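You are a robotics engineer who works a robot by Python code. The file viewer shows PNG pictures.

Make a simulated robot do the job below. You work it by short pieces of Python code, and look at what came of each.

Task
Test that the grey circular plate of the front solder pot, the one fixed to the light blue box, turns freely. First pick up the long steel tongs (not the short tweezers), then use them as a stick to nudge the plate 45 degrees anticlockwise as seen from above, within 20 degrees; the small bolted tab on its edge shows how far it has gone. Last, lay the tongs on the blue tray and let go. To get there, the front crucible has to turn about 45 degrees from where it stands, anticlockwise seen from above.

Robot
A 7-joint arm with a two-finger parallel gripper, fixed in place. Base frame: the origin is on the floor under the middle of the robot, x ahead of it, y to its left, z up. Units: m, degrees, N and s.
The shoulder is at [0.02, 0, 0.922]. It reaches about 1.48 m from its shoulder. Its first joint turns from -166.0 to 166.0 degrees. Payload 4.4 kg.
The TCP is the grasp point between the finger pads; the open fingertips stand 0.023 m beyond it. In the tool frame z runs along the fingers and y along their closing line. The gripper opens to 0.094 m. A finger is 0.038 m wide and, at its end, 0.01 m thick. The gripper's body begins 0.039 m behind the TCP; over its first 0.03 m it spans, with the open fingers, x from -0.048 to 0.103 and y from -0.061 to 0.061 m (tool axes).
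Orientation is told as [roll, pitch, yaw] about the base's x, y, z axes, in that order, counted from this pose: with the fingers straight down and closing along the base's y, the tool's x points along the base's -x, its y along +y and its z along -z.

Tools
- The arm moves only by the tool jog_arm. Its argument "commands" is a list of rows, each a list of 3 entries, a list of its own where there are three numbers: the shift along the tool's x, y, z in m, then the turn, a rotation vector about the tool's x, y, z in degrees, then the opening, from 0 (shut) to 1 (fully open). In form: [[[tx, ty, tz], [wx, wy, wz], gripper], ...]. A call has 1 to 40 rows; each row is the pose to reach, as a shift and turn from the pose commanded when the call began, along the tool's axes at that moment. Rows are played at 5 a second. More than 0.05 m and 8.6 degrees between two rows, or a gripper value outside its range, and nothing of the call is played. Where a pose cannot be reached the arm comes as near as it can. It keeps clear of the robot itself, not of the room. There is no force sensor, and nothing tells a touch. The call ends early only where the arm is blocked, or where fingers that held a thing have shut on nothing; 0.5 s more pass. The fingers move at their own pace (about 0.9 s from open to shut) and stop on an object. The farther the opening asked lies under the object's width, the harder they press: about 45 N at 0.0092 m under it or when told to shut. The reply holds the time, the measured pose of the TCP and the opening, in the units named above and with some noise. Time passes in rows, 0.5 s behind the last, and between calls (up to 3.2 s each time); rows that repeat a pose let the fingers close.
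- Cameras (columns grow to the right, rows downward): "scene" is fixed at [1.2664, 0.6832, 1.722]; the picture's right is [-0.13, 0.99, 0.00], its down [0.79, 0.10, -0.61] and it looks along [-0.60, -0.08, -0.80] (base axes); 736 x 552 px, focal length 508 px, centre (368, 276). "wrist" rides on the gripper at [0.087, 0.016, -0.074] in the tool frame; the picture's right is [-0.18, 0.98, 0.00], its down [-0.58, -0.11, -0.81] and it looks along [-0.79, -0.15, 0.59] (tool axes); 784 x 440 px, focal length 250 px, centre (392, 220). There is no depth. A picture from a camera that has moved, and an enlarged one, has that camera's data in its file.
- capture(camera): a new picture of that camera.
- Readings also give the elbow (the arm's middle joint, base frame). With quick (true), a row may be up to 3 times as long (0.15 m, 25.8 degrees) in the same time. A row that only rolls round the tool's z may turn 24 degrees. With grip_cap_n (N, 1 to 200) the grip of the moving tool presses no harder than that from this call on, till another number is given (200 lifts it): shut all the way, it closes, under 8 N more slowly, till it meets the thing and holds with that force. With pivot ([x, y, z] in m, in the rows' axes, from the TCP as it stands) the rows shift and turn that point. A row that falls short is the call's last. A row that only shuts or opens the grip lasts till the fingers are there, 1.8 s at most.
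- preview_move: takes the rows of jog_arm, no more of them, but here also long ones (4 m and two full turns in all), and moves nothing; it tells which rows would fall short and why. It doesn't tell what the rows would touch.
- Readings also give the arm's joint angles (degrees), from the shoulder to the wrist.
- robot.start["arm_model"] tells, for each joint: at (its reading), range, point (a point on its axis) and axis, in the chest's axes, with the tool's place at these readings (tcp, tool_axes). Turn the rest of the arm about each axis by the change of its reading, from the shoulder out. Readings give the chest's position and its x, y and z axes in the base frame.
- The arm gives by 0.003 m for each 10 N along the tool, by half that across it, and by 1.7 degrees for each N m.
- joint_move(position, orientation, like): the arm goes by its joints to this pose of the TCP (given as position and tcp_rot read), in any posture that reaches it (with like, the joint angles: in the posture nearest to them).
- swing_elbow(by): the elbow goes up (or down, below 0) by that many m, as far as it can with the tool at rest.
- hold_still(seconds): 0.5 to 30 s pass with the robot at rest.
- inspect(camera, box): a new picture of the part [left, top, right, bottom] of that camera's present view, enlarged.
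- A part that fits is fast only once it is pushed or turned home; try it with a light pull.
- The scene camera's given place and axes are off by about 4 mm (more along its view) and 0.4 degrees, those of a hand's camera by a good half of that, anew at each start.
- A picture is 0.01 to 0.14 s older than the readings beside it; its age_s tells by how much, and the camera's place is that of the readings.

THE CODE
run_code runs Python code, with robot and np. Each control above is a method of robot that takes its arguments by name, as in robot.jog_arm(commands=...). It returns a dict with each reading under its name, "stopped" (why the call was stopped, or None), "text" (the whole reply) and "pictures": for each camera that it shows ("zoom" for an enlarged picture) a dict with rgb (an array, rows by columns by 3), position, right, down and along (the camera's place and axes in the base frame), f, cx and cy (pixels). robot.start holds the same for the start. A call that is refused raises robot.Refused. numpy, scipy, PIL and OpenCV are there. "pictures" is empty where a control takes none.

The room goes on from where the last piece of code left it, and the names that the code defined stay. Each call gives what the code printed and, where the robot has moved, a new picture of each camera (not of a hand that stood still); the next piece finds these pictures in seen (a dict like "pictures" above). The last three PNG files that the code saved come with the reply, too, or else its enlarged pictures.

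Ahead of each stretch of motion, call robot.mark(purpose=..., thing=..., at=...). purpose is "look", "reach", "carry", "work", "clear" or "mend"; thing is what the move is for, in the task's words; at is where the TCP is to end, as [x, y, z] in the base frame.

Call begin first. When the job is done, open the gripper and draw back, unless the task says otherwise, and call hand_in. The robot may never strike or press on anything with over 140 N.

Request:
begin()

```text
The code runs in /workdir/runs/start0.
t: 0.0
position: [0.2316, 0.8558, 1.1609]
tcp_rot: [0.0, 0.0, 0.0]
width: 0.0942
joint angles: [-76.0, 14.8, 12.7, 84.6, 0.0, 67.9, 76.0]
elbow: [0.0888, 0.2785, 1.5265]
chest position: [0.0012, -0.0, 0.9231]
chest axes: [[1.0, 0.0, 0.0], [0.0, 1.0, 0.0], [0.0, 0.0, 1.0]]
at 0 s; pictures: scene, wrist
```

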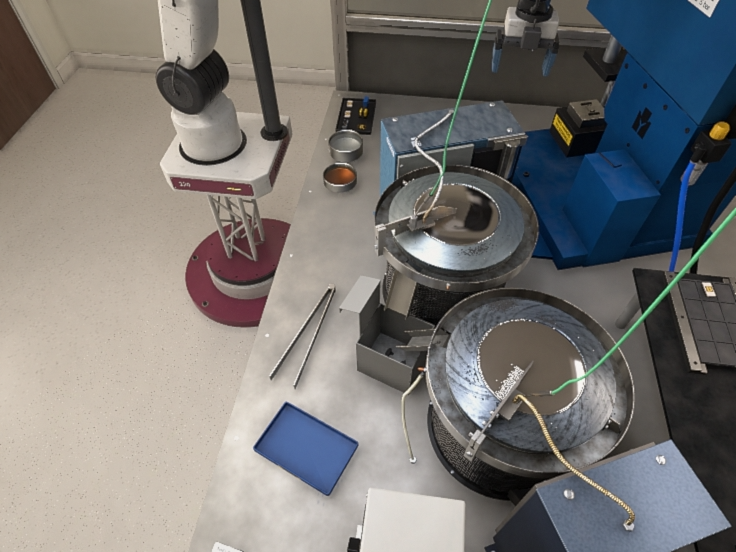

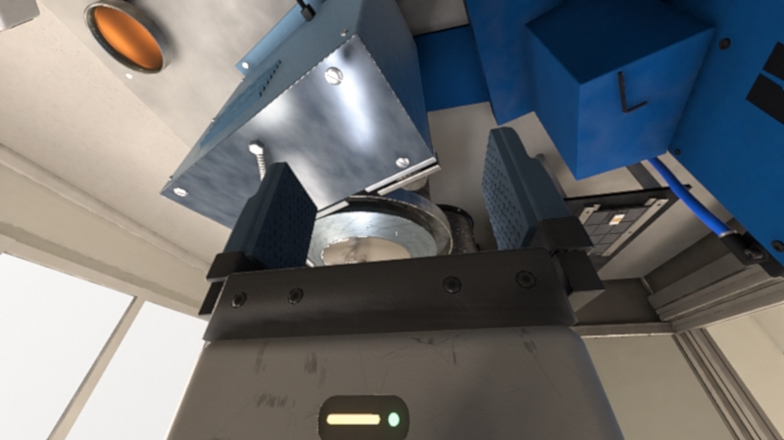

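```python
print(robot.start.keys())
print(robot.start['arm_model'])
from PIL import Image
def zoom(cam, box, name):
    r = robot.inspect(camera=cam, box=box)
    p = r['pictures']['zoom']
    Image.fromarray(p['rgb']).save(name)
    print({k:(v if k!='rgb' else v.shape) for k,v in p.items()})
    return p
z1=zoom('scene',[350,90,560,320],'z1.png')
z2=zoom('scene',[400,270,660,520],'z2.png')
z3=zoom('scene',[230,260,450,510],'z3.png')
```

```text
dict_keys(['stopped', 'text', 't', 'position', 'tcp_rot', 'width', 'joint angles', 'elbow', 'chest position', 'chest axes', 'pictures', 'arm_model'])
{'at': [-76.03, 14.77, 12.71, 84.58, -0.01, 67.92, 76.03], 'range': [[-164.0, 164.0], [-84.0, 118.0], [-26.0, 95.0], [2.0, 147.0], [-164.0, 164.0], [-115.0, 115.0], [-172.0, 172.0]], 'point': [[0.02, 0.0, -0.2219], [0.02, 0.0, 0.0], [0.0408, 0.0836, 0.3268], [0.0889, 0.2771, 0.6041], [0.138, 0.4745, 0.5745], [0.233, 0.8562, 0.4152], [0.233, 0.8562, 0.3452]], 'axis': [[0.0, 0.0, -1.0], [-0.9704, 0.2414, 0.0], [-0.9704, 0.2414, 0.0], [-0.9704, 0.2414, 0.0], [0.2237, 0.8994, -0.3755], [-0.9704, 0.2414, -0.0001], [0.0002, 0.0004, -1.0]], 'slides': [False, False, False, False, False, False, False], 'tcp': [0.233, 0.8562, 0.2382], 'tool_axes': [[-1.0, 0.0, -0.0002], [0.0, 1.0, 0.0004], [0.0002, 0.0004, -1.0]]}
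{'position': array([1.2664, 0.6832, 1.722 ]), 'right': array([-0.1307,  0.9914,  0.    ]), 'down': array([ 0.7886,  0.104 , -0.6061]), 'along': array([-0.6009, -0.0792, -0.7954]), 'f': 1220.1, 'cx': 159.2, 'cy': 446.4, 'age_s': 0.04, 'rgb': (552, 736, 3)}
{'position': array([1.2664, 0.6832, 1.722 ]), 'right': array([-0.1307,  0.9914,  0.    ]), 'down': array([ 0.7886,  0.104 , -0.6061]), 'along': array([-0.6009, -0.0792, -0.7954]), 'f': 1122.5, 'cx': 10.3, 'cy': 13.2, 'age_s': 0.04, 'rgb': (552, 736, 3)}
{'position': array([1.2664, 0.6832, 1.722 ]), 'right': array([-0.1307,  0.9914,  0.    ]), 'down': array([ 0.7886,  0.104 , -0.6061]), 'along': array([-0.6009, -0.0792, -0.7954]), 'f': 1122.5, 'cx': 429.8, 'cy': 35.3, 'age_s': 0.04, 'rgb': (552, 736, 3)}
at 0 s; pictures: z1.png, z2.png, z3.png
```

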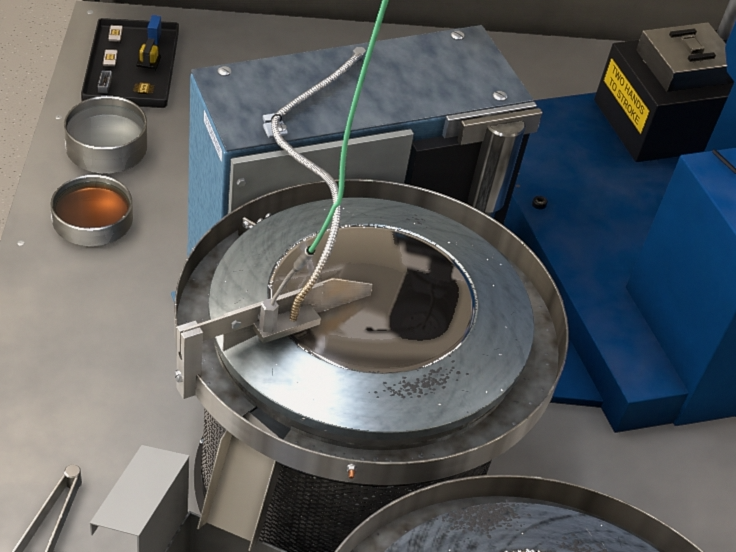

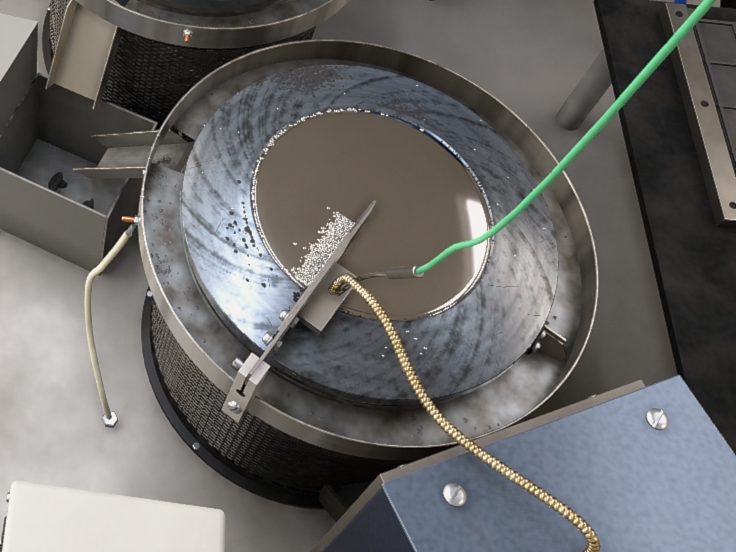

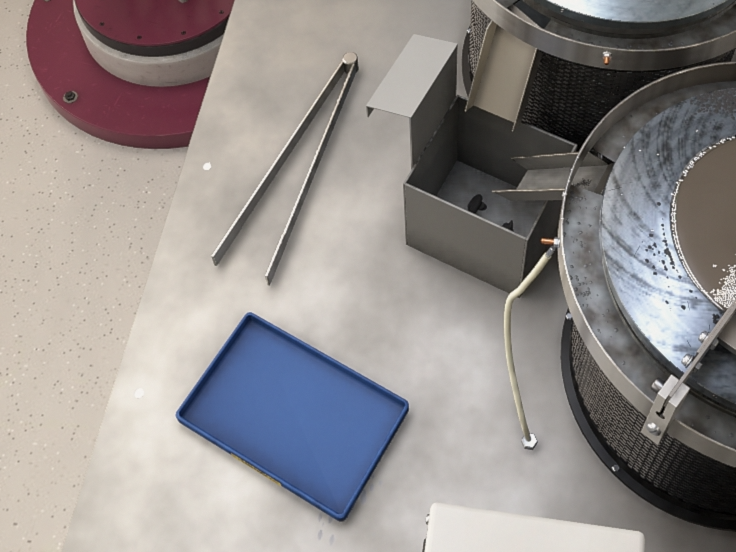

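```python
z1=zoom('scene',[470,400,736,552],'z1.png')
z2=zoom('scene',[370,90,540,215],'z2.png')
z3=zoom('scene',[180,430,500,552],'z3.png')
```

```text
{'position': array([1.2664, 0.6832, 1.722 ]), 'right': array([-0.1307,  0.9914,  0.    ]), 'down': array([ 0.7886,  0.104 , -0.6061]), 'along': array([-0.6009, -0.0792, -0.7954]), 'f': 1406.7, 'cx': -282.2, 'cy': -211.7, 'age_s': 0.04, 'rgb': (552, 736, 3)}
{'position': array([1.2664, 0.6832, 1.722 ]), 'right': array([-0.1307,  0.9914,  0.    ]), 'down': array([ 0.7886,  0.104 , -0.6061]), 'along': array([-0.6009, -0.0792, -0.7954]), 'f': 2201.0, 'cx': -8.7, 'cy': 810.7, 'age_s': 0.04, 'rgb': (552, 736, 3)}
{'position': array([1.2664, 0.6832, 1.722 ]), 'right': array([-0.1307,  0.9914,  0.    ]), 'down': array([ 0.7886,  0.104 , -0.6061]), 'along': array([-0.6009, -0.0792, -0.7954]), 'f': 1169.3, 'cx': 432.4, 'cy': -82.8, 'age_s': 0.04, 'rgb': (552, 736, 3)}
at 0 s; pictures: z1.png, z2.png, z3.png
```

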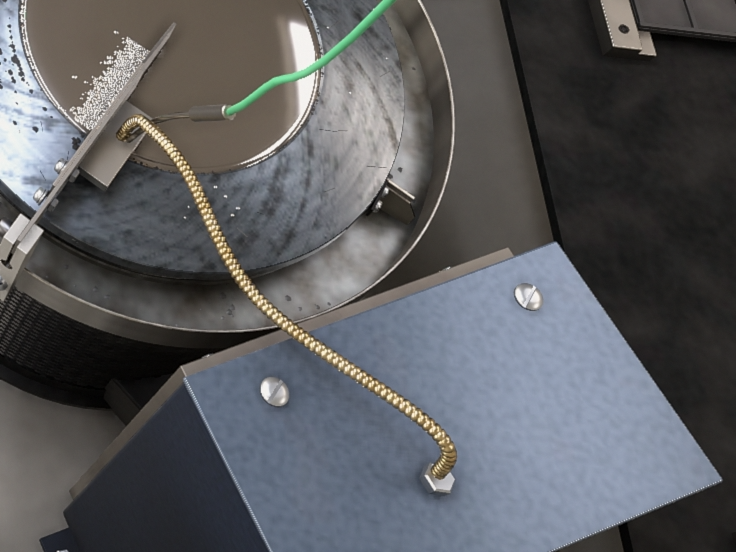

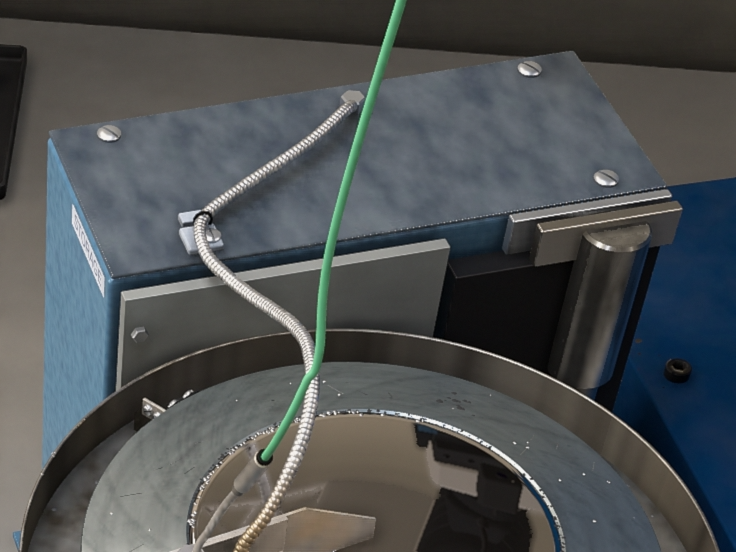

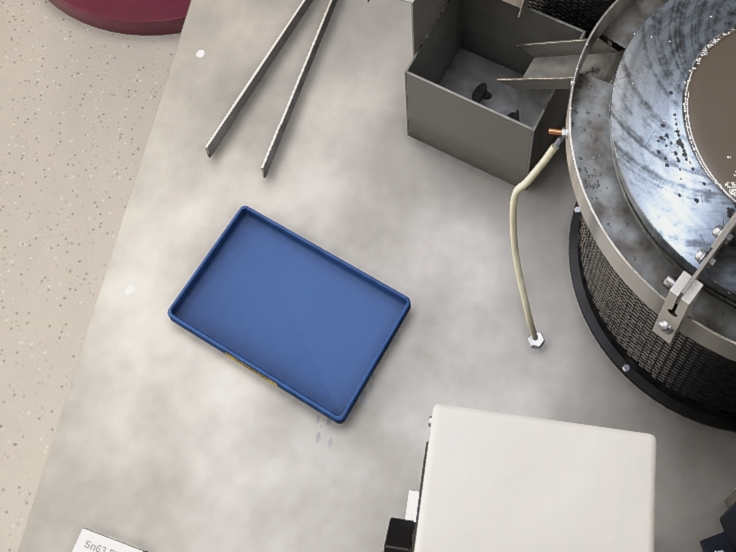

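```python
S0=robot.start['pictures']['scene']; W0=robot.start['pictures']['wrist']
def ray(p,u,v):
    d=np.array(p['along'])+np.array(p['right'])*(u-p['cx'])/p['f']+np.array(p['down'])*(v-p['cy'])/p['f']
    return np.array(p['position']),d/np.linalg.norm(d)
def onz(p,u,v,z):
    o,d=ray(p,u,v); return o+d*(z-o[2])/d[2]
def proj(p,X):
    X=np.array(X)-np.array(p['position']); a=X@np.array(p['along'])
    return np.stack([p['cx']+p['f']*(X@np.array(p['right']))/a,p['cy']+p['f']*(X@np.array(p['down']))/a],-1)
def tri(*obs):
    A=np.zeros((3,3));b=np.zeros(3);R=[]
    for p,u,v in obs:
        o,d=ray(p,u,v);M=np.eye(3)-np.outer(d,d);A+=M;b+=M@o;R.append((o,M))
    X=np.linalg.solve(A,b)
    return X.round(4),[round(float(np.linalg.norm(M@(X-o))),4) for o,M in R]
zbox=z2
print(tri((S0,309,190),(W0,129,76)))
print(tri((zbox,109,133),(W0,180,191)))
print(tri((zbox,530,68),(W0,334,75)))
print(tri((zbox,607,178),(W0,402,162)))
print(tri((zbox,352,98),(W0,256,148)))
w1=zoom('wrist',[20,0,300,210],'z1.png')
w2=zoom('wrist',[280,130,500,290],'z2.png')
z3=zoom('scene',[295,130,415,220],'z3.png')
```

```text
(array([0.2657, 0.3841, 0.7656]), [0.0077, 0.0077])
(array([0.3056, 0.6121, 1.042 ]), [0.0083, 0.0083])
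(array([0.2242, 0.8229, 1.0403]), [0.0093, 0.0093])
(array([0.3153, 0.859 , 1.0391]), [0.0092, 0.0092])
(array([0.2675, 0.7323, 1.046 ]), [0.0087, 0.0087])
{'position': array([0.1472, 0.8711, 1.2343]), 'right': array([ 1.842e-01,  9.829e-01, -9.000e-04]), 'down': array([ 0.5826, -0.1084,  0.8056]), 'along': array([ 0.7916, -0.1489, -0.5925]), 'f': 524.2, 'cx': 821.3, 'cy': 461.0, 'age_s': 0.043, 'rgb': (440, 784, 3)}
{'position': array([0.1472, 0.8711, 1.2343]), 'right': array([ 1.842e-01,  9.829e-01, -9.000e-04]), 'down': array([ 0.5826, -0.1084,  0.8056]), 'along': array([ 0.7916, -0.1489, -0.5925]), 'f': 688.1, 'cx': 397.5, 'cy': 247.5, 'age_s': 0.043, 'rgb': (440, 784, 3)}
{'position': array([1.2664, 0.6832, 1.722 ]), 'right': array([-0.1307,  0.9914,  0.    ]), 'down': array([ 0.7886,  0.104 , -0.6061]), 'along': array([-0.6009, -0.0792, -0.7954]), 'f': 3118.1, 'cx': 447.7, 'cy': 895.5, 'age_s': 0.04, 'rgb': (552, 736, 3)}
at 0 s; pictures: z1.png, z2.png, z3.png
```

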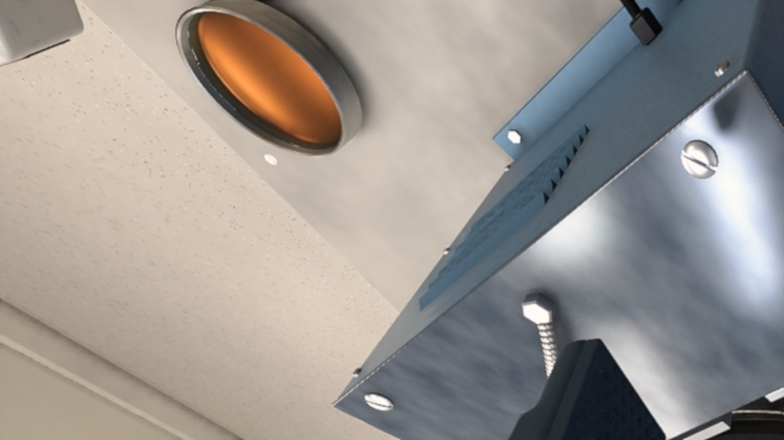

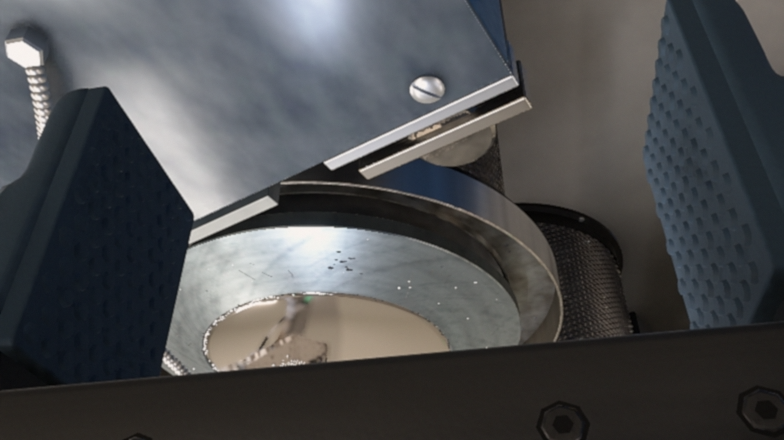

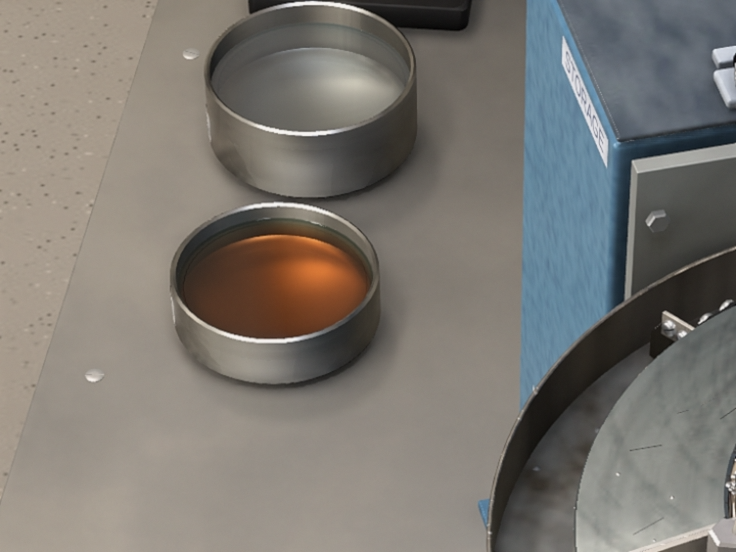

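```python
zg=zoom('scene',[465,0,588,92],'z1.png')
T=np.array([0.233,0.8562,1.161])
for s in (-1,1):
    print(proj(zg,T+[0,s*0.047,-0.023]),proj(zg,T+[0,s*0.057,-0.023]))
    print('wrist',proj(W0,T+[0,s*0.047,-0.023]),proj(W0,T+[-0.01,s*0.047,-0.023]))
zt=zoom('scene',[368,165,491,257],'z2.png')
zk=zoom('scene',[230,275,385,395],'z3.png')
```

```text
{'position': array([1.2664, 0.6832, 1.722 ]), 'right': array([-0.1307,  0.9914,  0.    ]), 'down': array([ 0.7886,  0.104 , -0.6061]), 'along': array([-0.6009, -0.0792, -0.7954]), 'f': 3042.1, 'cx': -580.4, 'cy': 1651.5, 'age_s': 0.04, 'rgb': (552, 736, 3)}
[154.96707875 384.67683261] [126.40451141 382.66952316]
wrist [308.19137126 181.06577951] [299.28801487 167.08179712]
[425.52577319 403.69105554] [454.53074895 405.7294564 ]
wrist [490.75441856 155.32157727] [493.6121648  137.77939622]
{'position': array([1.2664, 0.6832, 1.722 ]), 'right': array([-0.1307,  0.9914,  0.    ]), 'down': array([ 0.7886,  0.104 , -0.6061]), 'along': array([-0.6009, -0.0792, -0.7954]), 'f': 3042.1, 'cx': 0.0, 'cy': 664.9, 'age_s': 0.04, 'rgb': (552, 736, 3)}
{'position': array([1.2664, 0.6832, 1.722 ]), 'right': array([-0.1307,  0.9914,  0.    ]), 'down': array([ 0.7886,  0.104 , -0.6061]), 'along': array([-0.6009, -0.0792, -0.7954]), 'f': 2338.6, 'cx': 646.3, 'cy': 4.6, 'age_s': 0.04, 'rgb': (552, 736, 3)}
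at 0 s; pictures: z1.png, z2.png, z3.png
```

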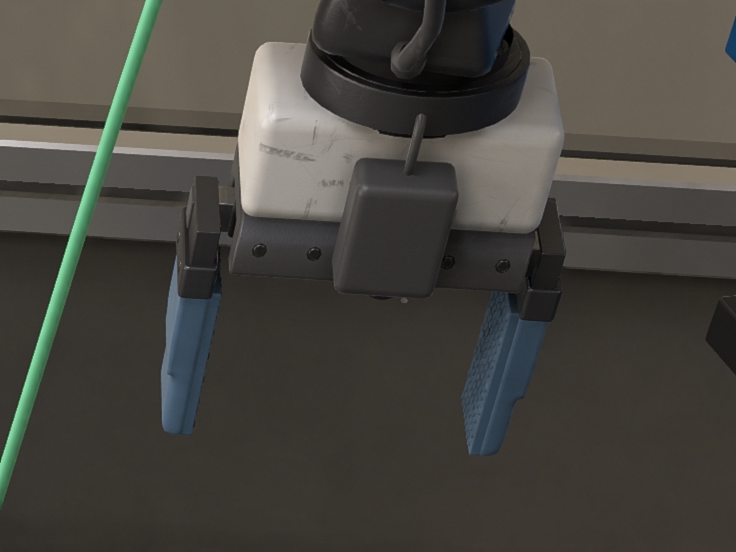

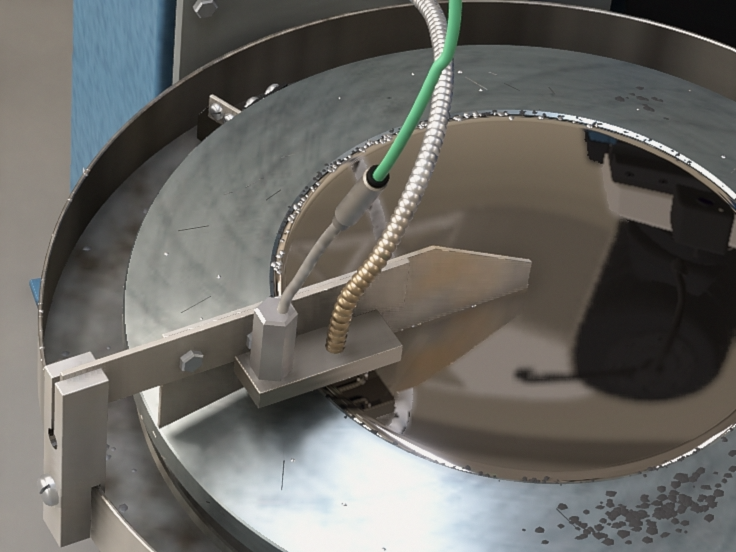

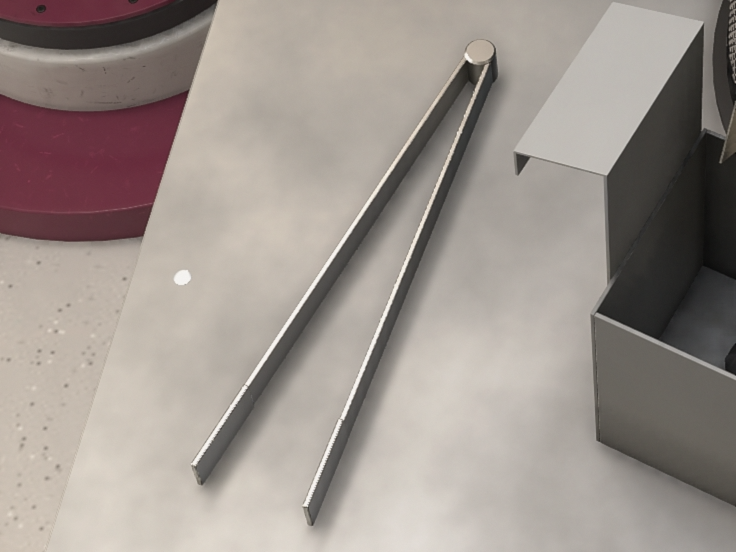

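```python
from scipy.optimize import least_squares
from scipy.spatial.transform import Rotation as Rot
zd=z3 # dishes zoom
def corr(p,c):
    q=dict(p);R=Rot.from_rotvec(np.radians(c[3:6])).as_matrix()
    q['position']=np.array(p['position'])+c[:3]
    for k in('right','down','along'): q[k]=R@np.array(p[k])
    return q
pairs=[((zd,94,376),(w1,271,160)),((zbox,109,133),(w1,379,402)),((zbox,530,68),(w1,700,159)),((zbox,607,178),(w2,427,89)),((zbox,352,98),(w1,537,310))]
known=[((zg,192,433),T+[0.010,-0.047,-0.023]),((zg,468,453),T+[0.010,0.047,-0.023])]
def res(x):
    cs,cw=x[:6],x[6:12];r=[]
    r+=list(cs[:3]/0.004)+list(cs[3:]/0.4)+list(cw[:3]/0.0025)+list(cw[3:]/0.25)
    for i,(a,b) in enumerate(pairs):
        X=x[12+3*i:15+3*i]
        r+=list((proj(corr(a[0],cs),X)-a[1:])/(a[0]['f']/508*0.4))
        r+=list((proj(corr(b[0],cw),X)-b[1:])/(b[0]['f']/250*0.5))
    for a,X in known: r+=list((proj(corr(a[0],cs),X)-a[1:])/[3,6])
    return np.array(r)
x0=np.concatenate([np.zeros(12)]+[tri(a,b)[0] for a,b in pairs])
s=least_squares(res,x0);print(s.x[:12].round(4),s.cost);print(s.x[12:].reshape(-1,3).round(4))
cs=s.x[:6];cw=s.x[6:12]
for zt_ in (0.75,0.76):
    print('z',zt_)
    h=onz(corr(zk,cs),480,52,zt_+0.018);a=onz(corr(zk,cs),195,466,zt_+0.016);b=onz(corr(zk,cs),307,506,zt_+0.016)
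    print(h,a,b,np.linalg.norm(h-a),np.linalg.norm(h-b),np.linalg.norm(a-b))
    tr=[onz(corr(S0,cs),u,v,zt_+0.012) for u,v in[(286,402),(359,443),(329,495),(253,448)]]
    print(np.round(tr,3),[np.linalg.norm(tr[i]-tr[i-1]).round(3) for i in range(4)])
zp=zoom('scene',[365,155,550,300],'z1.png')
```

```text
[-0.0022 -0.0024  0.0005 -0.3926  0.3833  0.4477 -0.0008  0.0012  0.0022
  0.071  -0.0549  0.0409] 3.661546559734449
[[0.2645 0.3762 0.7677]
 [0.3058 0.6035 1.0462]
 [0.221  0.8161 1.0465]
 [0.3098 0.8528 1.0459]
 [0.2654 0.7251 1.0499]]
z 0.75
[0.57485577 0.49338515 0.768     ] [0.81857434 0.4081095  0.766     ] [0.830809 0.462421 0.766   ] 0.25821440335037854 0.25782714050270183 0.05567249369769887
[[0.867 0.453 0.762]
 [0.929 0.611 0.762]
 [1.03  0.572 0.762]
 [0.966 0.413 0.762]] [np.float64(0.107), np.float64(0.169), np.float64(0.108), np.float64(0.171)]
z 0.76
[0.58207844 0.49534863 0.778     ] [0.82323382 0.41096043 0.776     ] [0.83534056 0.46470411 0.776     ] 0.255502025286668 0.2551172105495226 0.055090435504779864
[[0.872 0.456 0.772]
 [0.933 0.612 0.772]
 [1.032 0.573 0.772]
 [0.969 0.416 0.772]] [np.float64(0.106), np.float64(0.168), np.float64(0.107), np.float64(0.169)]
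{'position': array([1.2664, 0.6832, 1.722 ]), 'right': array([-0.1307,  0.9914,  0.    ]), 'down': array([ 0.7886,  0.104 , -0.6061]), 'along': array([-0.6009, -0.0792, -0.7954]), 'f': 1935.4, 'cx': 27.3, 'cy': 460.6, 'age_s': 0.04, 'rgb': (552, 736, 3)}
at 0 s; pictures: z1.png
```

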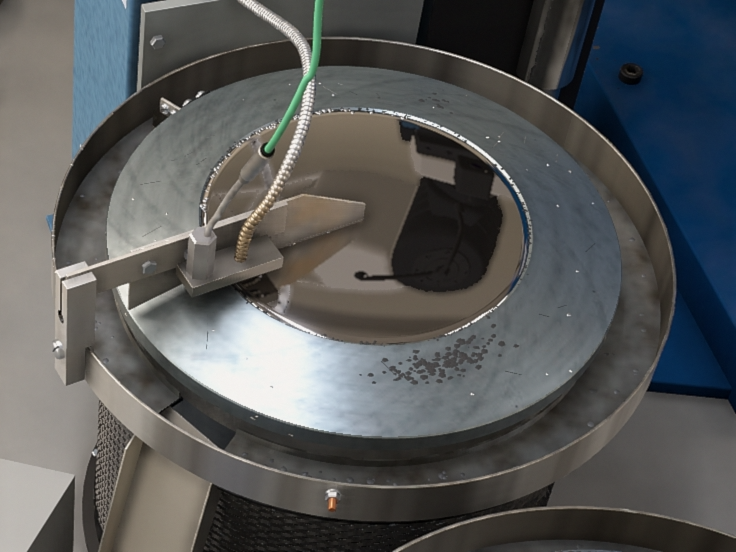

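```python
w3=zoom('wrist',[295,180,465,275],'z2.png')
def fitcirc(obs,x0):
    def r(x):
        o=[]
        for p,pts in obs:
            for u,v in pts:
                X=onz(p,u,v,x[2]);o.append(np.hypot(*(X[:2]-x[:2]))-x[3])
        return np.array(o)
    s=least_squares(r,x0);return s.x.round(4),np.abs(s.fun).max().round(4)
ZP=corr(zp,cs);W2=corr(w2,cw)
rim_s=[(53,240),(75,160),(140,88),(230,48),(330,37),(420,44),(520,76),(600,125),(660,215),(676,290),(650,370),(560,452),(450,483),(350,485),(220,455),(130,398)]
rim_w=[(290,183),(380,185),(450,198),(520,235),(555,275),(563,310)]
pl_s=[(107,235),(130,158),(200,99),(330,66),(450,77),(540,118),(600,180),(621,270),(590,350),(500,415),(380,437),(260,418),(170,367)]
pl_w=[(200,252),(250,233),(320,226),(400,235),(470,260),(510,297),(522,335)]
in_s=[(200,215),(230,145),(350,108),(450,122),(510,170),(531,235),(500,300),(380,343),(280,318)]
in_w=[(203,345),(230,308),(310,292),(380,302),(440,333)]
for a,b in((rim_s,rim_w),(pl_s,pl_w),(in_s,in_w)):
    print(fitcirc([(ZP,a),(W2,b)],[0.5,0.78,1.0,0.12]))
```

```text
{'position': array([0.1472, 0.8711, 1.2343]), 'right': array([ 1.842e-01,  9.829e-01, -9.000e-04]), 'down': array([ 0.5826, -0.1084,  0.8056]), 'along': array([ 0.7916, -0.1489, -0.5925]), 'f': 1153.9, 'cx': 447.3, 'cy': 185.4, 'age_s': 0.043, 'rgb': (440, 784, 3)}
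(array([0.5486, 0.7498, 1.0039, 0.1596]), np.float64(0.0031))
(array([0.552 , 0.7504, 1.0106, 0.1315]), np.float64(0.0044))
(array([0.5503, 0.7494, 1.0223, 0.0837]), np.float64(0.0033))
at 0 s; pictures: z2.png
```

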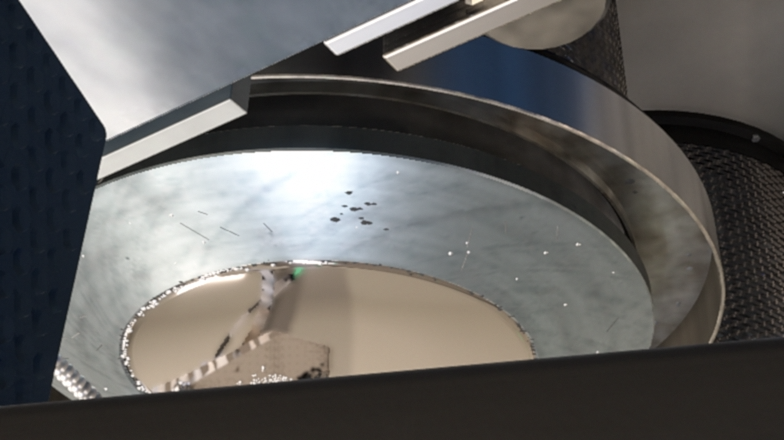

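```python
C=np.array([0.550,0.750])
def pol(X): 
    d=X[:2]-C;return round(float(np.hypot(*d)),4),round(float(np.degrees(np.arctan2(d[1],d[0]))),1),X.round(4)
ZT=corr(zt,cs)
for z in(1.0,1.01):
    print(z,pol(onz(ZT,210,95,z)),pol(onz(ZT,241,111,z)))
for z in(1.03,1.04,1.05):
    print('post',z,pol(onz(ZT,44,362,z)),pol(onz(ZT,107,373,z)),pol(onz(ZT,530,260,z)),pol(onz(ZT,275,308,z+0.01)))
ztab=zoom('scene',[385,168,435,200],'z1.png')
zc=zoom('scene',[330,0,620,220],'z2.png')
zo=zoom('scene',[585,405,635,440],'z3.png')
```

```text
1.0 (0.1504, -131.4, array([0.4506, 0.6372, 1.    ])) (0.1373, -132.4, array([0.4574, 0.6487, 1.    ]))
1.01 (0.1427, -128.2, array([0.4618, 0.6378, 1.01  ])) (0.1296, -128.9, array([0.4685, 0.6492, 1.01  ]))
post 1.03 (0.1634, -67.0, array([0.6138, 0.5996, 1.03  ])) (0.1461, -63.2, array([0.6159, 0.6196, 1.03  ])) (0.0023, -124.4, array([0.5487, 0.7481, 1.03  ])) (0.0905, -63.2, array([0.5908, 0.6692, 1.04  ]))
post 1.04 (0.1662, -63.9, array([0.6232, 0.6008, 1.04  ])) (0.1498, -59.8, array([0.6252, 0.6205, 1.04  ])) (0.0095, -17.4, array([0.5591, 0.7472, 1.04  ])) (0.0952, -57.9, array([0.6006, 0.6693, 1.05  ]))
post 1.05 (0.1695, -60.8, array([0.6326, 0.602 , 1.05  ])) (0.1539, -56.7, array([0.6346, 0.6214, 1.05  ])) (0.0198, -11.1, array([0.5694, 0.7462, 1.05  ])) (0.1007, -53.1, array([0.6105, 0.6695, 1.06  ]))
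{'position': array([1.2664, 0.6832, 1.722 ]), 'right': array([-0.1307,  0.9914,  0.    ]), 'down': array([ 0.7886,  0.104 , -0.6061]), 'along': array([-0.6009, -0.0792, -0.7954]), 'f': 7483.5, 'cx': -250.2, 'cy': 1630.2, 'age_s': 0.04, 'rgb': (552, 736, 3)}
{'position': array([1.2664, 0.6832, 1.722 ]), 'right': array([-0.1307,  0.9914,  0.    ]), 'down': array([ 0.7886,  0.104 , -0.6061]), 'along': array([-0.6009, -0.0792, -0.7954]), 'f': 1275.6, 'cx': 99.5, 'cy': 692.5, 'age_s': 0.04, 'rgb': (552, 736, 3)}
{'position': array([1.2664, 0.6832, 1.722 ]), 'right': array([-0.1307,  0.9914,  0.    ]), 'down': array([ 0.7886,  0.104 , -0.6061]), 'along': array([-0.6009, -0.0792, -0.7954]), 'f': 7483.5, 'cx': -3194.2, 'cy': -1880.5, 'age_s': 0.04, 'rgb': (552, 736, 3)}
at 0 s; pictures: z1.png, z2.png, z3.png
```

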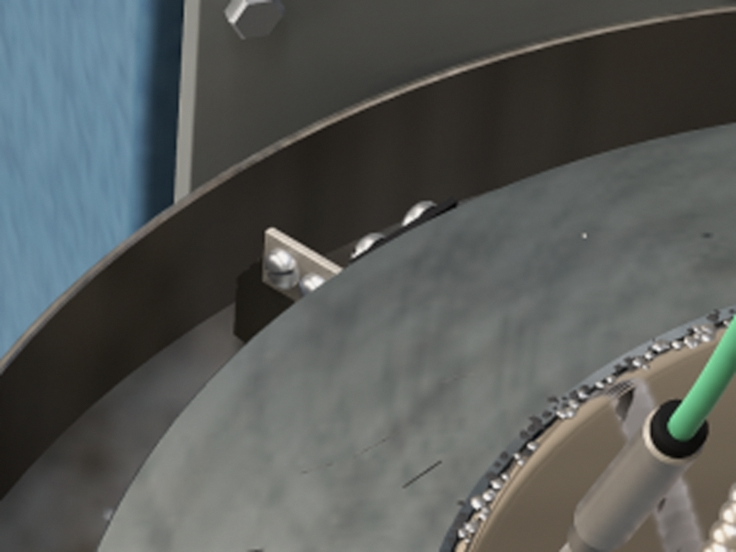

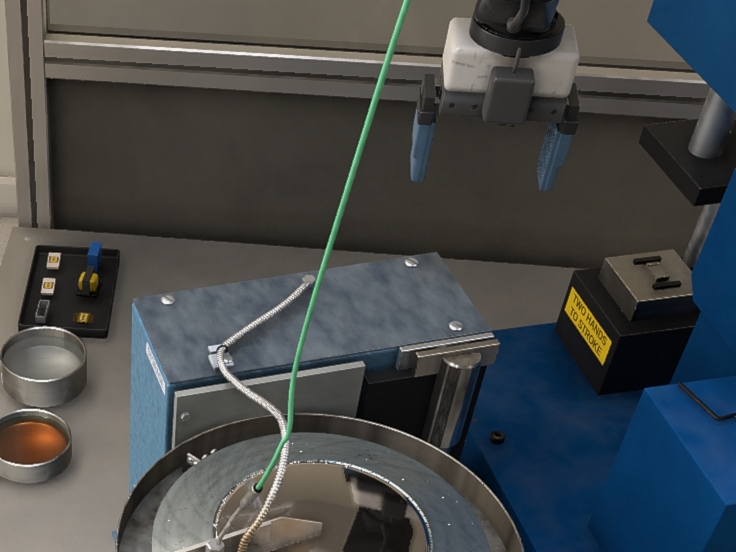

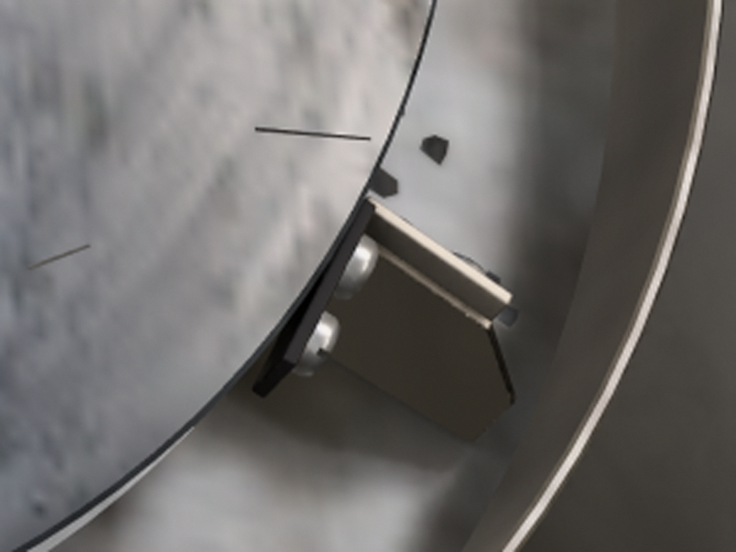

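```python
ZK=corr(zk,cs);ZB=corr(zbox,cs);SS=corr(S0,cs)
def above(p,xy,u,v):
    o,d=ray(p,u,v);t=((np.array(xy)-o[:2])@d[:2])/(d[:2]@d[:2]);return o+d*t
b0=onz(ZK,598,440,0.765);b1=above(ZK,b0[:2],593,315);print(b0,b1)
f0=onz(ZK,608,282,b1[2]);f1=above(ZK,f0[:2],606,175);print(f0,f1)
print('flap',[onz(ZK,u,v,f1[2]).round(3) for u,v in[(514,152),(613,2),(703,21)]])
print('box corner',onz(ZB,110,278,1.044),'clamp',onz(ZB,203,220,1.052),'shield',onz(ZB,122,292,1.04),onz(ZB,449,240,1.04))
print('tongs',onz(ZK,480,52,0.785),onz(ZK,195,466,0.782),onz(ZK,307,506,0.782))
t0=onz(ZK,311,525,0.766);print('leg h',above(ZK,t0[:2],307,506)-t0)
P=[]
for i in range(8):
    r=robot.capture(camera='wrist');P.append(r.get('position'))
print(r['text']);print(P)
```

```text
[0.7807761  0.58545999 0.765     ] [0.78069901 0.58585259 0.87652499]
[0.76417546 0.58966603 0.87652499] [0.76404445 0.59039088 0.95734247]
flap [array([0.758, 0.553, 0.957]), array([0.679, 0.58 , 0.957]), array([0.684, 0.619, 0.957])]
box corner [0.41721711 0.61580646 1.044     ] clamp [0.3776708  0.65670104 1.052     ] shield [0.42185628 0.62222748 1.04      ] [0.36166365 0.77682882 1.04      ]
tongs [0.5871343  0.49672306 0.785     ] [0.8260295  0.41267099 0.782     ] [0.8380595  0.46607397 0.782     ]
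leg h [-0.00022152  0.00043967  0.01862852]
taken
[None, None, None, None, None, None, None, None]
at 0 s; pictures: none, as the robot has not moved
```

```python
from scipy.interpolate import CubicSpline, PchipInterpolator
from scipy.spatial.transform import RotationSpline, Slerp
R0=np.diag([-1.,1,-1])
def rpy(r,p,y): return Rot.from_euler('xyz',[r,p,y],degrees=True).as_matrix()@R0
def torpy(R): return Rot.from_matrix(R@R0.T).as_euler('xyz',degrees=True)
AM=robot.start['arm_model']
def fk(q):
    M=np.eye(4);pts=[]
    for i in range(7):
        a=np.array(AM['axis'][i]);p=np.array(AM['point'][i]);pts.append((M@np.r_[p,1])[:3]+[0,0,0.922])
        R=Rot.from_rotvec(a/np.linalg.norm(a)*np.radians(q[i]-AM['at'][i])).as_matrix()
        N=np.eye(4);N[:3,:3]=R;N[:3,3]=p-R@p;M=M@N
    return (M@np.r_[AM['tcp'],1])[:3]+[0,0,0.922],M[:3,:3]@np.array(AM['tool_axes']).T,np.array(pts)
cmd={'p':np.array([0.2328,0.8561,1.1604]),'R':rpy(0,0,0),'g':1.0}
def path(wps,v=0.2,w=35):
    # wps: list of (pos,R,g); smooth curve from the commanded pose, eased at both ends
    P=[cmd['p']]+[np.array(a[0],float) for a in wps];Rs=[cmd['R']]+[a[1] for a in wps];G=[cmd['g']]+[a[2] for a in wps]
    d=[max(np.linalg.norm(P[i+1]-P[i])/v,np.degrees(Rot.from_matrix(Rs[i].T@Rs[i+1]).magnitude())/w,0.05) for i in range(len(P)-1)]
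    t=np.r_[0,np.cumsum(d)]
    sp=CubicSpline(t,np.array(P),bc_type='natural')
    rv=np.array([Rot.from_matrix(Rs[0].T@R).as_rotvec() for R in Rs]);sr=CubicSpline(t,rv,bc_type='natural')
    n=max(2,int(np.ceil(t[-1]*5))+2)
    st=np.minimum(np.minimum(np.arange(1,n+1),np.arange(n,0,-1))/3,1);s=np.cumsum(st)/st.sum()*t[-1]
    return [(sp(x),Rs[0]@Rot.from_rotvec(sr(x)).as_matrix(),float(np.interp(x,t,G))) for x in s]
def rows(poses):
    return [[(cmd['R'].T@(p-cmd['p'])).round(5).tolist(),np.degrees(Rot.from_matrix(cmd['R'].T@R).as_rotvec()).round(3).tolist(),round(float(g),4)] for p,R,g in poses]
log=[]
def play(poses,**k):
    r=robot.jog_arm(commands=rows(poses),**k)
    cmd.update(p=np.array(poses[-1][0]),R=poses[-1][1],g=poses[-1][2])
    print(r['text']);print('cmd',cmd['p'].round(4),torpy(cmd['R']).round(1),'fk',fk(r['joint angles'])[0].round(4),'stopped',r['stopped'])
    log.append((dict(cmd),r));return r
ps=path([([0.28,0.71,1.175],rpy(0,0,-2),0.95),([0.37,0.56,1.17],rpy(0,0,-5),0.9)],v=0.22)
print(len(ps),robot.preview_move(commands=rows(ps))['text'])
robot.mark(purpose='reach',thing='long steel tongs',at=[0.65,0.482,0.795])
r=play(ps)
```

```text
10 every row is in reach
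t: 4.5
position: [0.3695, 0.5605, 1.1697]
tcp_rot: [-0.2, 0.2, -4.9]
width: 0.0839
joint angles: [-58.0, -37.2, 74.7, 64.6, 0.1, 78.0, 62.9]
elbow: [0.0422, 0.0337, 1.4307]
joints allow a turn about the tool's z of: [100.0, -230.0]
chest position: [0.0012, -0.0, 0.9231]
chest axes: [[1.0, 0.0, 0.0], [0.0, 1.0, 0.0], [0.0, 0.0, 1.0]]
cmd [0.37 0.56 1.17] [ 0.  0. -5.] fk [0.3696 0.5602 1.1697] stopped None
at 5 s; pictures: scene, wrist
```

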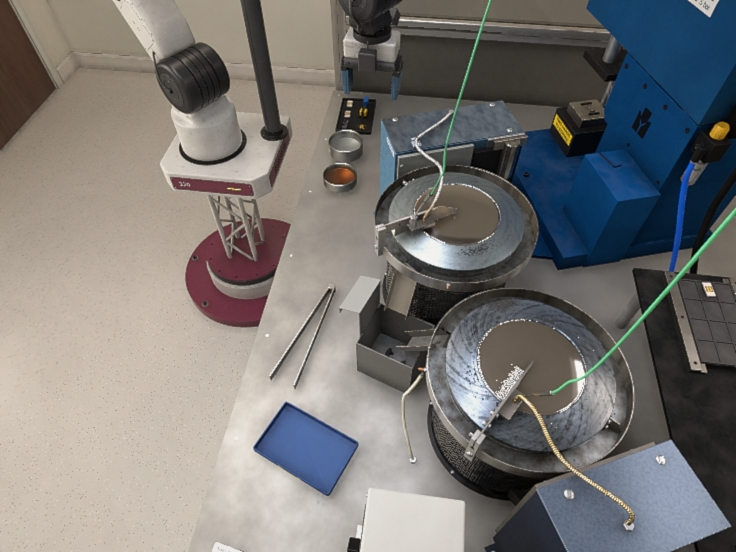

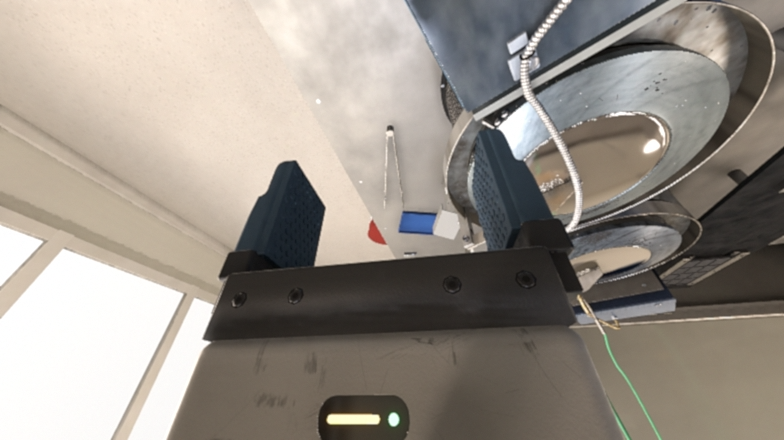

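```python
WA=seen['wrist']
a1=zoom('wrist',[430,0,784,240],'z1.png')
a2=zoom('wrist',[440,85,570,158],'z2.png')
a3=zoom('wrist',[300,90,480,265],'z3.png')
```

```text
{'position': array([0.2849, 0.583 , 1.2445]), 'right': array([ 0.2674,  0.9635, -0.001 ]), 'down': array([ 0.5714, -0.1577,  0.8053]), 'along': array([ 0.7759, -0.2159, -0.5928]), 'f': 458.7, 'cx': 65.3, 'cy': 403.3, 'age_s': 0.031, 'rgb': (440, 784, 3)}
{'position': array([0.2849, 0.583 , 1.2445]), 'right': array([ 0.2674,  0.9635, -0.001 ]), 'down': array([ 0.5714, -0.1577,  0.8053]), 'along': array([ 0.7759, -0.2159, -0.5928]), 'f': 1508.1, 'cx': -289.1, 'cy': 813.7, 'age_s': 0.031, 'rgb': (440, 784, 3)}
{'position': array([0.2849, 0.583 , 1.2445]), 'right': array([ 0.2674,  0.9635, -0.001 ]), 'down': array([ 0.5714, -0.1577,  0.8053]), 'along': array([ 0.7759, -0.2159, -0.5928]), 'f': 629.1, 'cx': 397.0, 'cy': 326.9, 'age_s': 0.031, 'rgb': (440, 784, 3)}
at 5 s; pictures: z1.png, z2.png, z3.png
```

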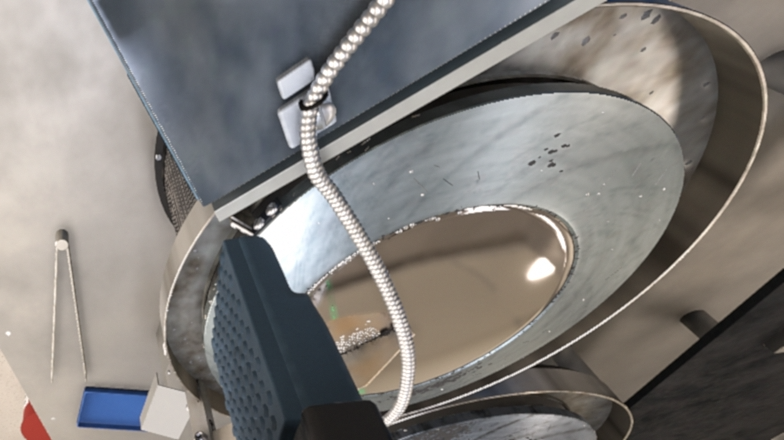

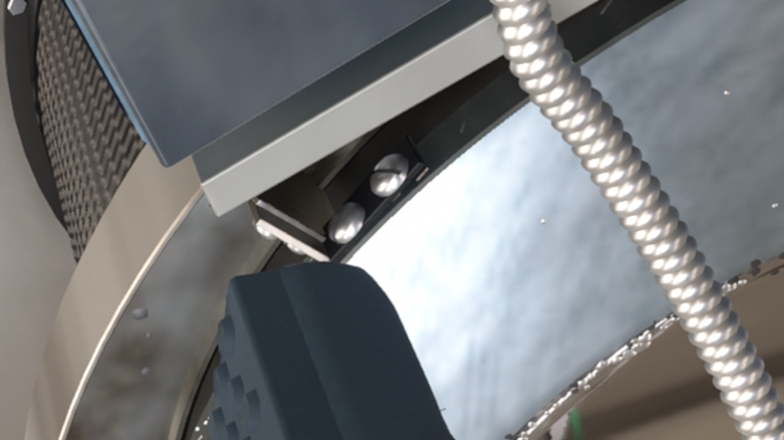

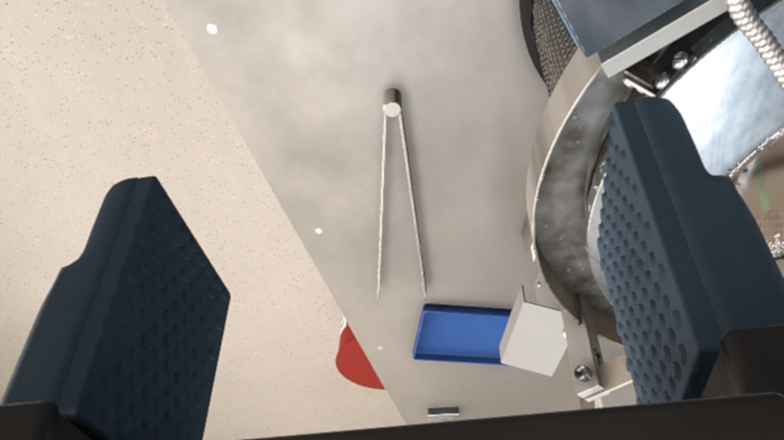

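```python
zg2=zoom('scene',[310,20,433,112],'z1.png')
a4=zoom('wrist',[470,20,600,93],'z2.png')
a5=zoom('wrist',[600,40,760,130],'z3.png')
```

```text
{'position': array([1.2664, 0.6832, 1.722 ]), 'right': array([-0.1307,  0.9914,  0.    ]), 'down': array([ 0.7886,  0.104 , -0.6061]), 'along': array([-0.6009, -0.0792, -0.7954]), 'f': 3042.1, 'cx': 347.1, 'cy': 1532.6, 'age_s': 0.028, 'rgb': (552, 736, 3)}
{'position': array([0.2849, 0.583 , 1.2445]), 'right': array([ 0.2674,  0.9635, -0.001 ]), 'down': array([ 0.5714, -0.1577,  0.8053]), 'along': array([ 0.7759, -0.2159, -0.5928]), 'f': 1508.1, 'cx': -469.9, 'cy': 1205.5, 'age_s': 0.031, 'rgb': (440, 784, 3)}
{'position': array([0.2849, 0.583 , 1.2445]), 'right': array([ 0.2674,  0.9635, -0.001 ]), 'down': array([ 0.5714, -0.1577,  0.8053]), 'along': array([ 0.7759, -0.2159, -0.5928]), 'f': 1223.2, 'cx': -1016.0, 'cy': 880.0, 'age_s': 0.031, 'rgb': (440, 784, 3)}
at 5 s; pictures: z1.png, z2.png, z3.png
```

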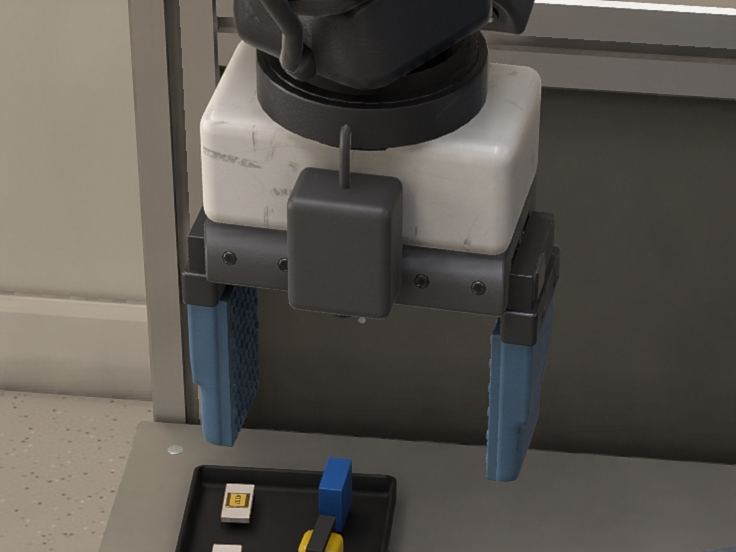

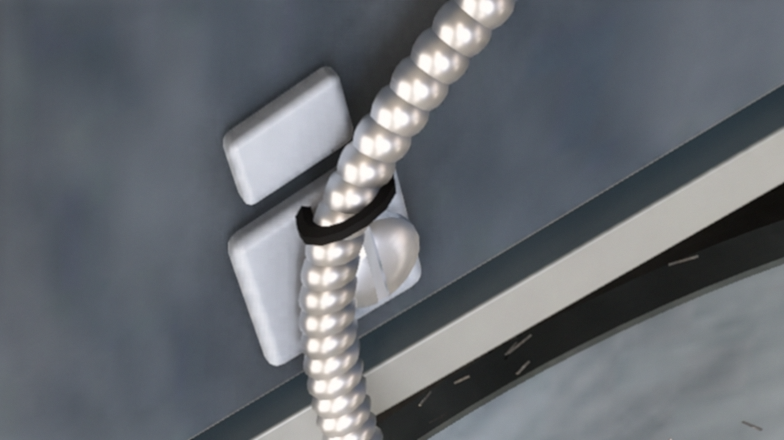

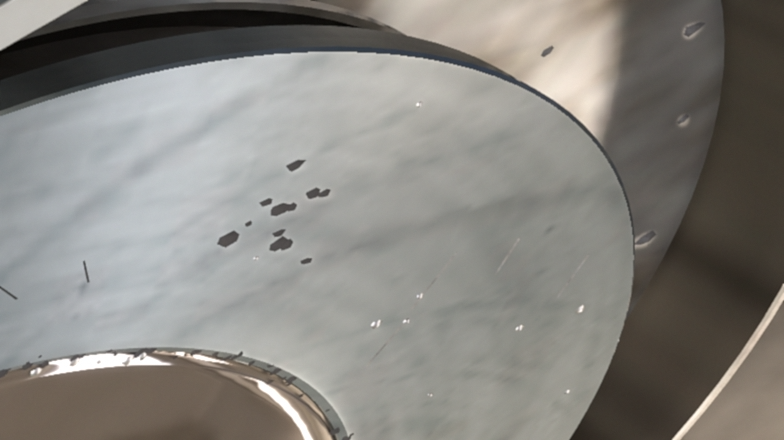

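```python
OBS={
'dot1':[(zd,94,376),(w1,271,160)],
'dot2':[(S0,291,256),(a3,212,29)],
'dot3':[(zk,182,277),(a3,318.5,231)],
'dot4':[(S0,236.5,438.3),(a3,380,347.5)],
'hinge':[(zk,480,52),(a3,392,108)],
'tab':[(ztab,270,230),(a2,253,203)],
'bolt1':[(ztab,370,246),(a2,346,222)],
'bolt2':[(ztab,420,214),(a2,389,175)],
'shield':[(zbox,122,296),(a2,218,216)],
's1':[(a5,418,104),(w3,398,172)],
's2':[(a5,519,328),(w3,545,252)],
's3':[(a5,581,309),(w3,578,244)],
's4':[(a5,376,323),(w3,450,253)],
's5':[(a5,296,164),(w3,349,193)],
'sc1':[(zbox,109,133),(w1,379,402)],'sc2':[(zbox,530,68),(w1,700,159)],'sc3':[(zbox,607,178),(w2,427,89)],'gl':[(zbox,352,98),(w1,537,310)],
}
KN=[((zg,192,433),np.array([0.2328,0.8561,1.1604]),rpy(0,0,0),-0.047),((zg,468,453),np.array([0.2328,0.8561,1.1604]),rpy(0,0,0),0.047),
    ((zg2,232,445),cmd['p'].copy(),cmd['R'].copy(),-0.042),((zg2,487,478),cmd['p'].copy(),cmd['R'].copy(),0.042)]
def isscene(p): return abs(p['position'][2]-1.722)<1e-3
def key(p): return tuple(np.round(p['position'],4))
BA={}
def fix(p,x=None,views=None):
    if x is None: x,views=BA['x'],BA['views']
    if isscene(p): return corr(p,x[:6])
    M=np.array([p['right'],p['down'],p['along']]).T
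    c=np.r_[M@x[6:9],M@x[9:12]]
    if key(p) in views:
        i=views.index(key(p));c=c+x[13+6*i:19+6*i]
    return corr(p,c)
def bundle():
    views=sorted({key(o[0]) for L in OBS.values() for o in L if not isscene(o[0])});names=list(OBS);n0=13+6*len(views)
    def res(x,show=False):
        r=list(x[:3]/0.004)+list(x[3:6]/0.4)+list(x[6:9]/0.0022)+list(x[9:12]/0.25)+[(x[12]-0.010)/0.003]
        for i in range(len(views)): r+=list(x[13+6*i:16+6*i]/0.0007)+list(x[16+6*i:19+6*i]/0.1)
        X={k:x[n0+3*i:n0+3+3*i] for i,k in enumerate(names)}
        for k in names:
            e=[]
            for p,u,v in OBS[k]:
                sg=max(0.7,p['f']/(508 if isscene(p) else 250)*0.3)
                e+=list((proj(fix(p,x,views),X[k])-[u,v])/sg)
            r+=e
            if show: print(k,X[k].round(4),np.round(e,1))
        for (p,u,v),P,R,y in KN:
            e=(proj(fix(p,x,views),P+R@[-x[12],y,0.023])-[u,v])/[3,5];r+=list(e)
            if show: print('kn',e.round(1))
        zs=np.array([X[k][2] for k in names if k.startswith('dot')]);r+=list((zs-zs.mean())/0.0003)
        return np.array(r)
    x0=np.concatenate([np.zeros(n0)]+[tri(*OBS[k])[0] for k in names]);x0[12]=0.01
    s=least_squares(res,x0,loss='soft_l1',x_scale='jac');BA.update(x=s.x,views=views,X={k:s.x[n0+3*i:n0+3+3*i] for i,k in enumerate(names)})
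    print(s.x[:13].round(4),s.cost);res(s.x,True)
bundle()
rim_a=[(163,330),(168,300),(185,258),(210,222),(680,6),(735,35),(765,90),(755,160),(700,238),(620,308),(540,360),(450,400)]
pl_a=[(350,162),(420,124),(500,99),(580,92),(640,104),(683,165),(660,240),(590,305),(500,360)]
in_a=[(400,228),(450,211),(510,204),(560,218),(578,255),(550,310),(480,360)]
for a,b,c in((rim_s,rim_w,rim_a),(pl_s,pl_w,pl_a),(in_s,in_w,in_a)):
    print(fitcirc([(fix(zp),a),(fix(w2),b),(fix(a1),c)],[0.5,0.78,1.0,0.12]))
```

```text
[-2.700e-03 -2.900e-03 -4.000e-04 -4.802e-01  3.207e-01  3.399e-01
  1.700e-03  4.000e-04 -1.800e-03 -1.435e-01  1.174e-01 -1.880e-02
  1.430e-02] 7.039423804708371
dot1 [0.2658 0.3766 0.7673] [-0.1  0.1  0.  -0.1]
dot2 [0.4958 0.3765 0.7672] [ 0.  -0.8  0.1  0.1]
dot3 [0.7249 0.3767 0.7673] [ 0.1  0.3 -0.2 -0.3]
dot4 [0.954  0.3769 0.7672] [-0.1 -0.3  0.2  0.3]
hinge [0.5889 0.4966 0.7859] [ 0.2  0.  -0.1  0. ]
tab [0.455  0.6372 1.0018] [-1.   0.1  0.3 -0.1]
bolt1 [0.4606 0.6522 1.0054] [-0.3  0.   0.1 -0. ]
bolt2 [0.4531 0.6587 1.0055] [-0.2  0.   0.1 -0. ]
shield [0.4282 0.6236 1.0412] [ 1.4 -0.  -0.3  0.1]
s1 [0.4398 0.8023 1.0099] [ 0.1  0.1 -0.1 -0.2]
s2 [0.4917 0.8444 1.0133] [-0.1 -0.3  0.2  0.5]
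s3 [0.4923 0.8562 1.0109] [-0.1 -0.2  0.1  0.4]
s4 [0.4795 0.8123 1.0175] [-0.  -0.1  0.1  0.1]
s5 [0.4439 0.7848 1.0129] [ 0.2  0.3 -0.3 -0.6]
sc1 [0.3068 0.6036 1.0454] [-0.2 -0.2  0.1 -0.1]
sc2 [0.2219 0.8165 1.0446] [-0.1 -0.   0.  -0. ]
sc3 [0.3112 0.8533 1.0443] [-0.2 -0.   0.1  0. ]
gl [0.2664 0.7252 1.0485] [ 0.5  0.4 -0.2  0.1]
kn [ 0.3 -0.1]
kn [-0.4 -0.5]
kn [1.1 0.2]
kn [-0.6 -0.2]
(array([0.5499, 0.7499, 1.0029, 0.1593]), np.float64(0.0035))
(array([0.5518, 0.7497, 1.0078, 0.1303]), np.float64(0.0095))
(array([0.5518, 0.7494, 1.0215, 0.0836]), np.float64(0.0031))
at 5 s; pictures: none, as the robot has not moved
```

```python
ZK=fix(zk)
H=BA['X']['hinge'];A_=onz(ZK,195,466,0.784);B_=onz(ZK,307,506,0.784);print(H,A_,B_)
u=(A_+B_)/2-H;u[2]=0;Lt=np.linalg.norm(u);u/=Lt;hd=np.degrees(np.arctan2(u[1],u[0]));print(Lt,hd)
Rg=rpy(0,-15,hd)
G=H+u*0.065;G[2]=0.766+0.0285
pre=G-Rg[:,2]*0.075
ps=path([([0.47,0.485,1.11],rpy(0,-6,-9),0.75),([0.575,0.475,0.98],rpy(0,-12,-12),0.62),(pre,Rg,0.55)],v=0.2)
print(G,pre,len(ps),robot.preview_move(commands=rows(ps))['text'])
robot.mark(purpose='reach',thing='long steel tongs',at=G.round(3).tolist())
r=play(ps)
```

```text
[0.58890017 0.49657021 0.78592765] [0.82734322 0.4123725  0.784     ] [0.83946651 0.46560291 0.784     ]
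0.2511937303078661 -13.25206363593885
[0.65216929 0.48166991 0.7945    ] [0.63327477 0.48611969 0.86694444] 13 every row is in reach
t: 7.8
position: [0.6338, 0.4854, 0.8672]
tcp_rot: [-0.2, -15.0, -13.4]
width: 0.051
joint angles: [-41.1, -20.2, 84.4, 59.4, -16.3, 49.0, 64.5]
elbow: [0.1775, 0.1361, 1.3434]
joints allow a turn about the tool's z of: [110.0, -240.0]
chest position: [0.0012, -0.0, 0.9231]
chest axes: [[1.0, 0.0, 0.0], [0.0, 1.0, 0.0], [0.0, 0.0, 1.0]]
cmd [0.6333 0.4861 0.8669] [  0.  -15.  -13.3] fk [0.6336 0.4855 0.8667] stopped None
at 8 s; pictures: scene, wrist
```

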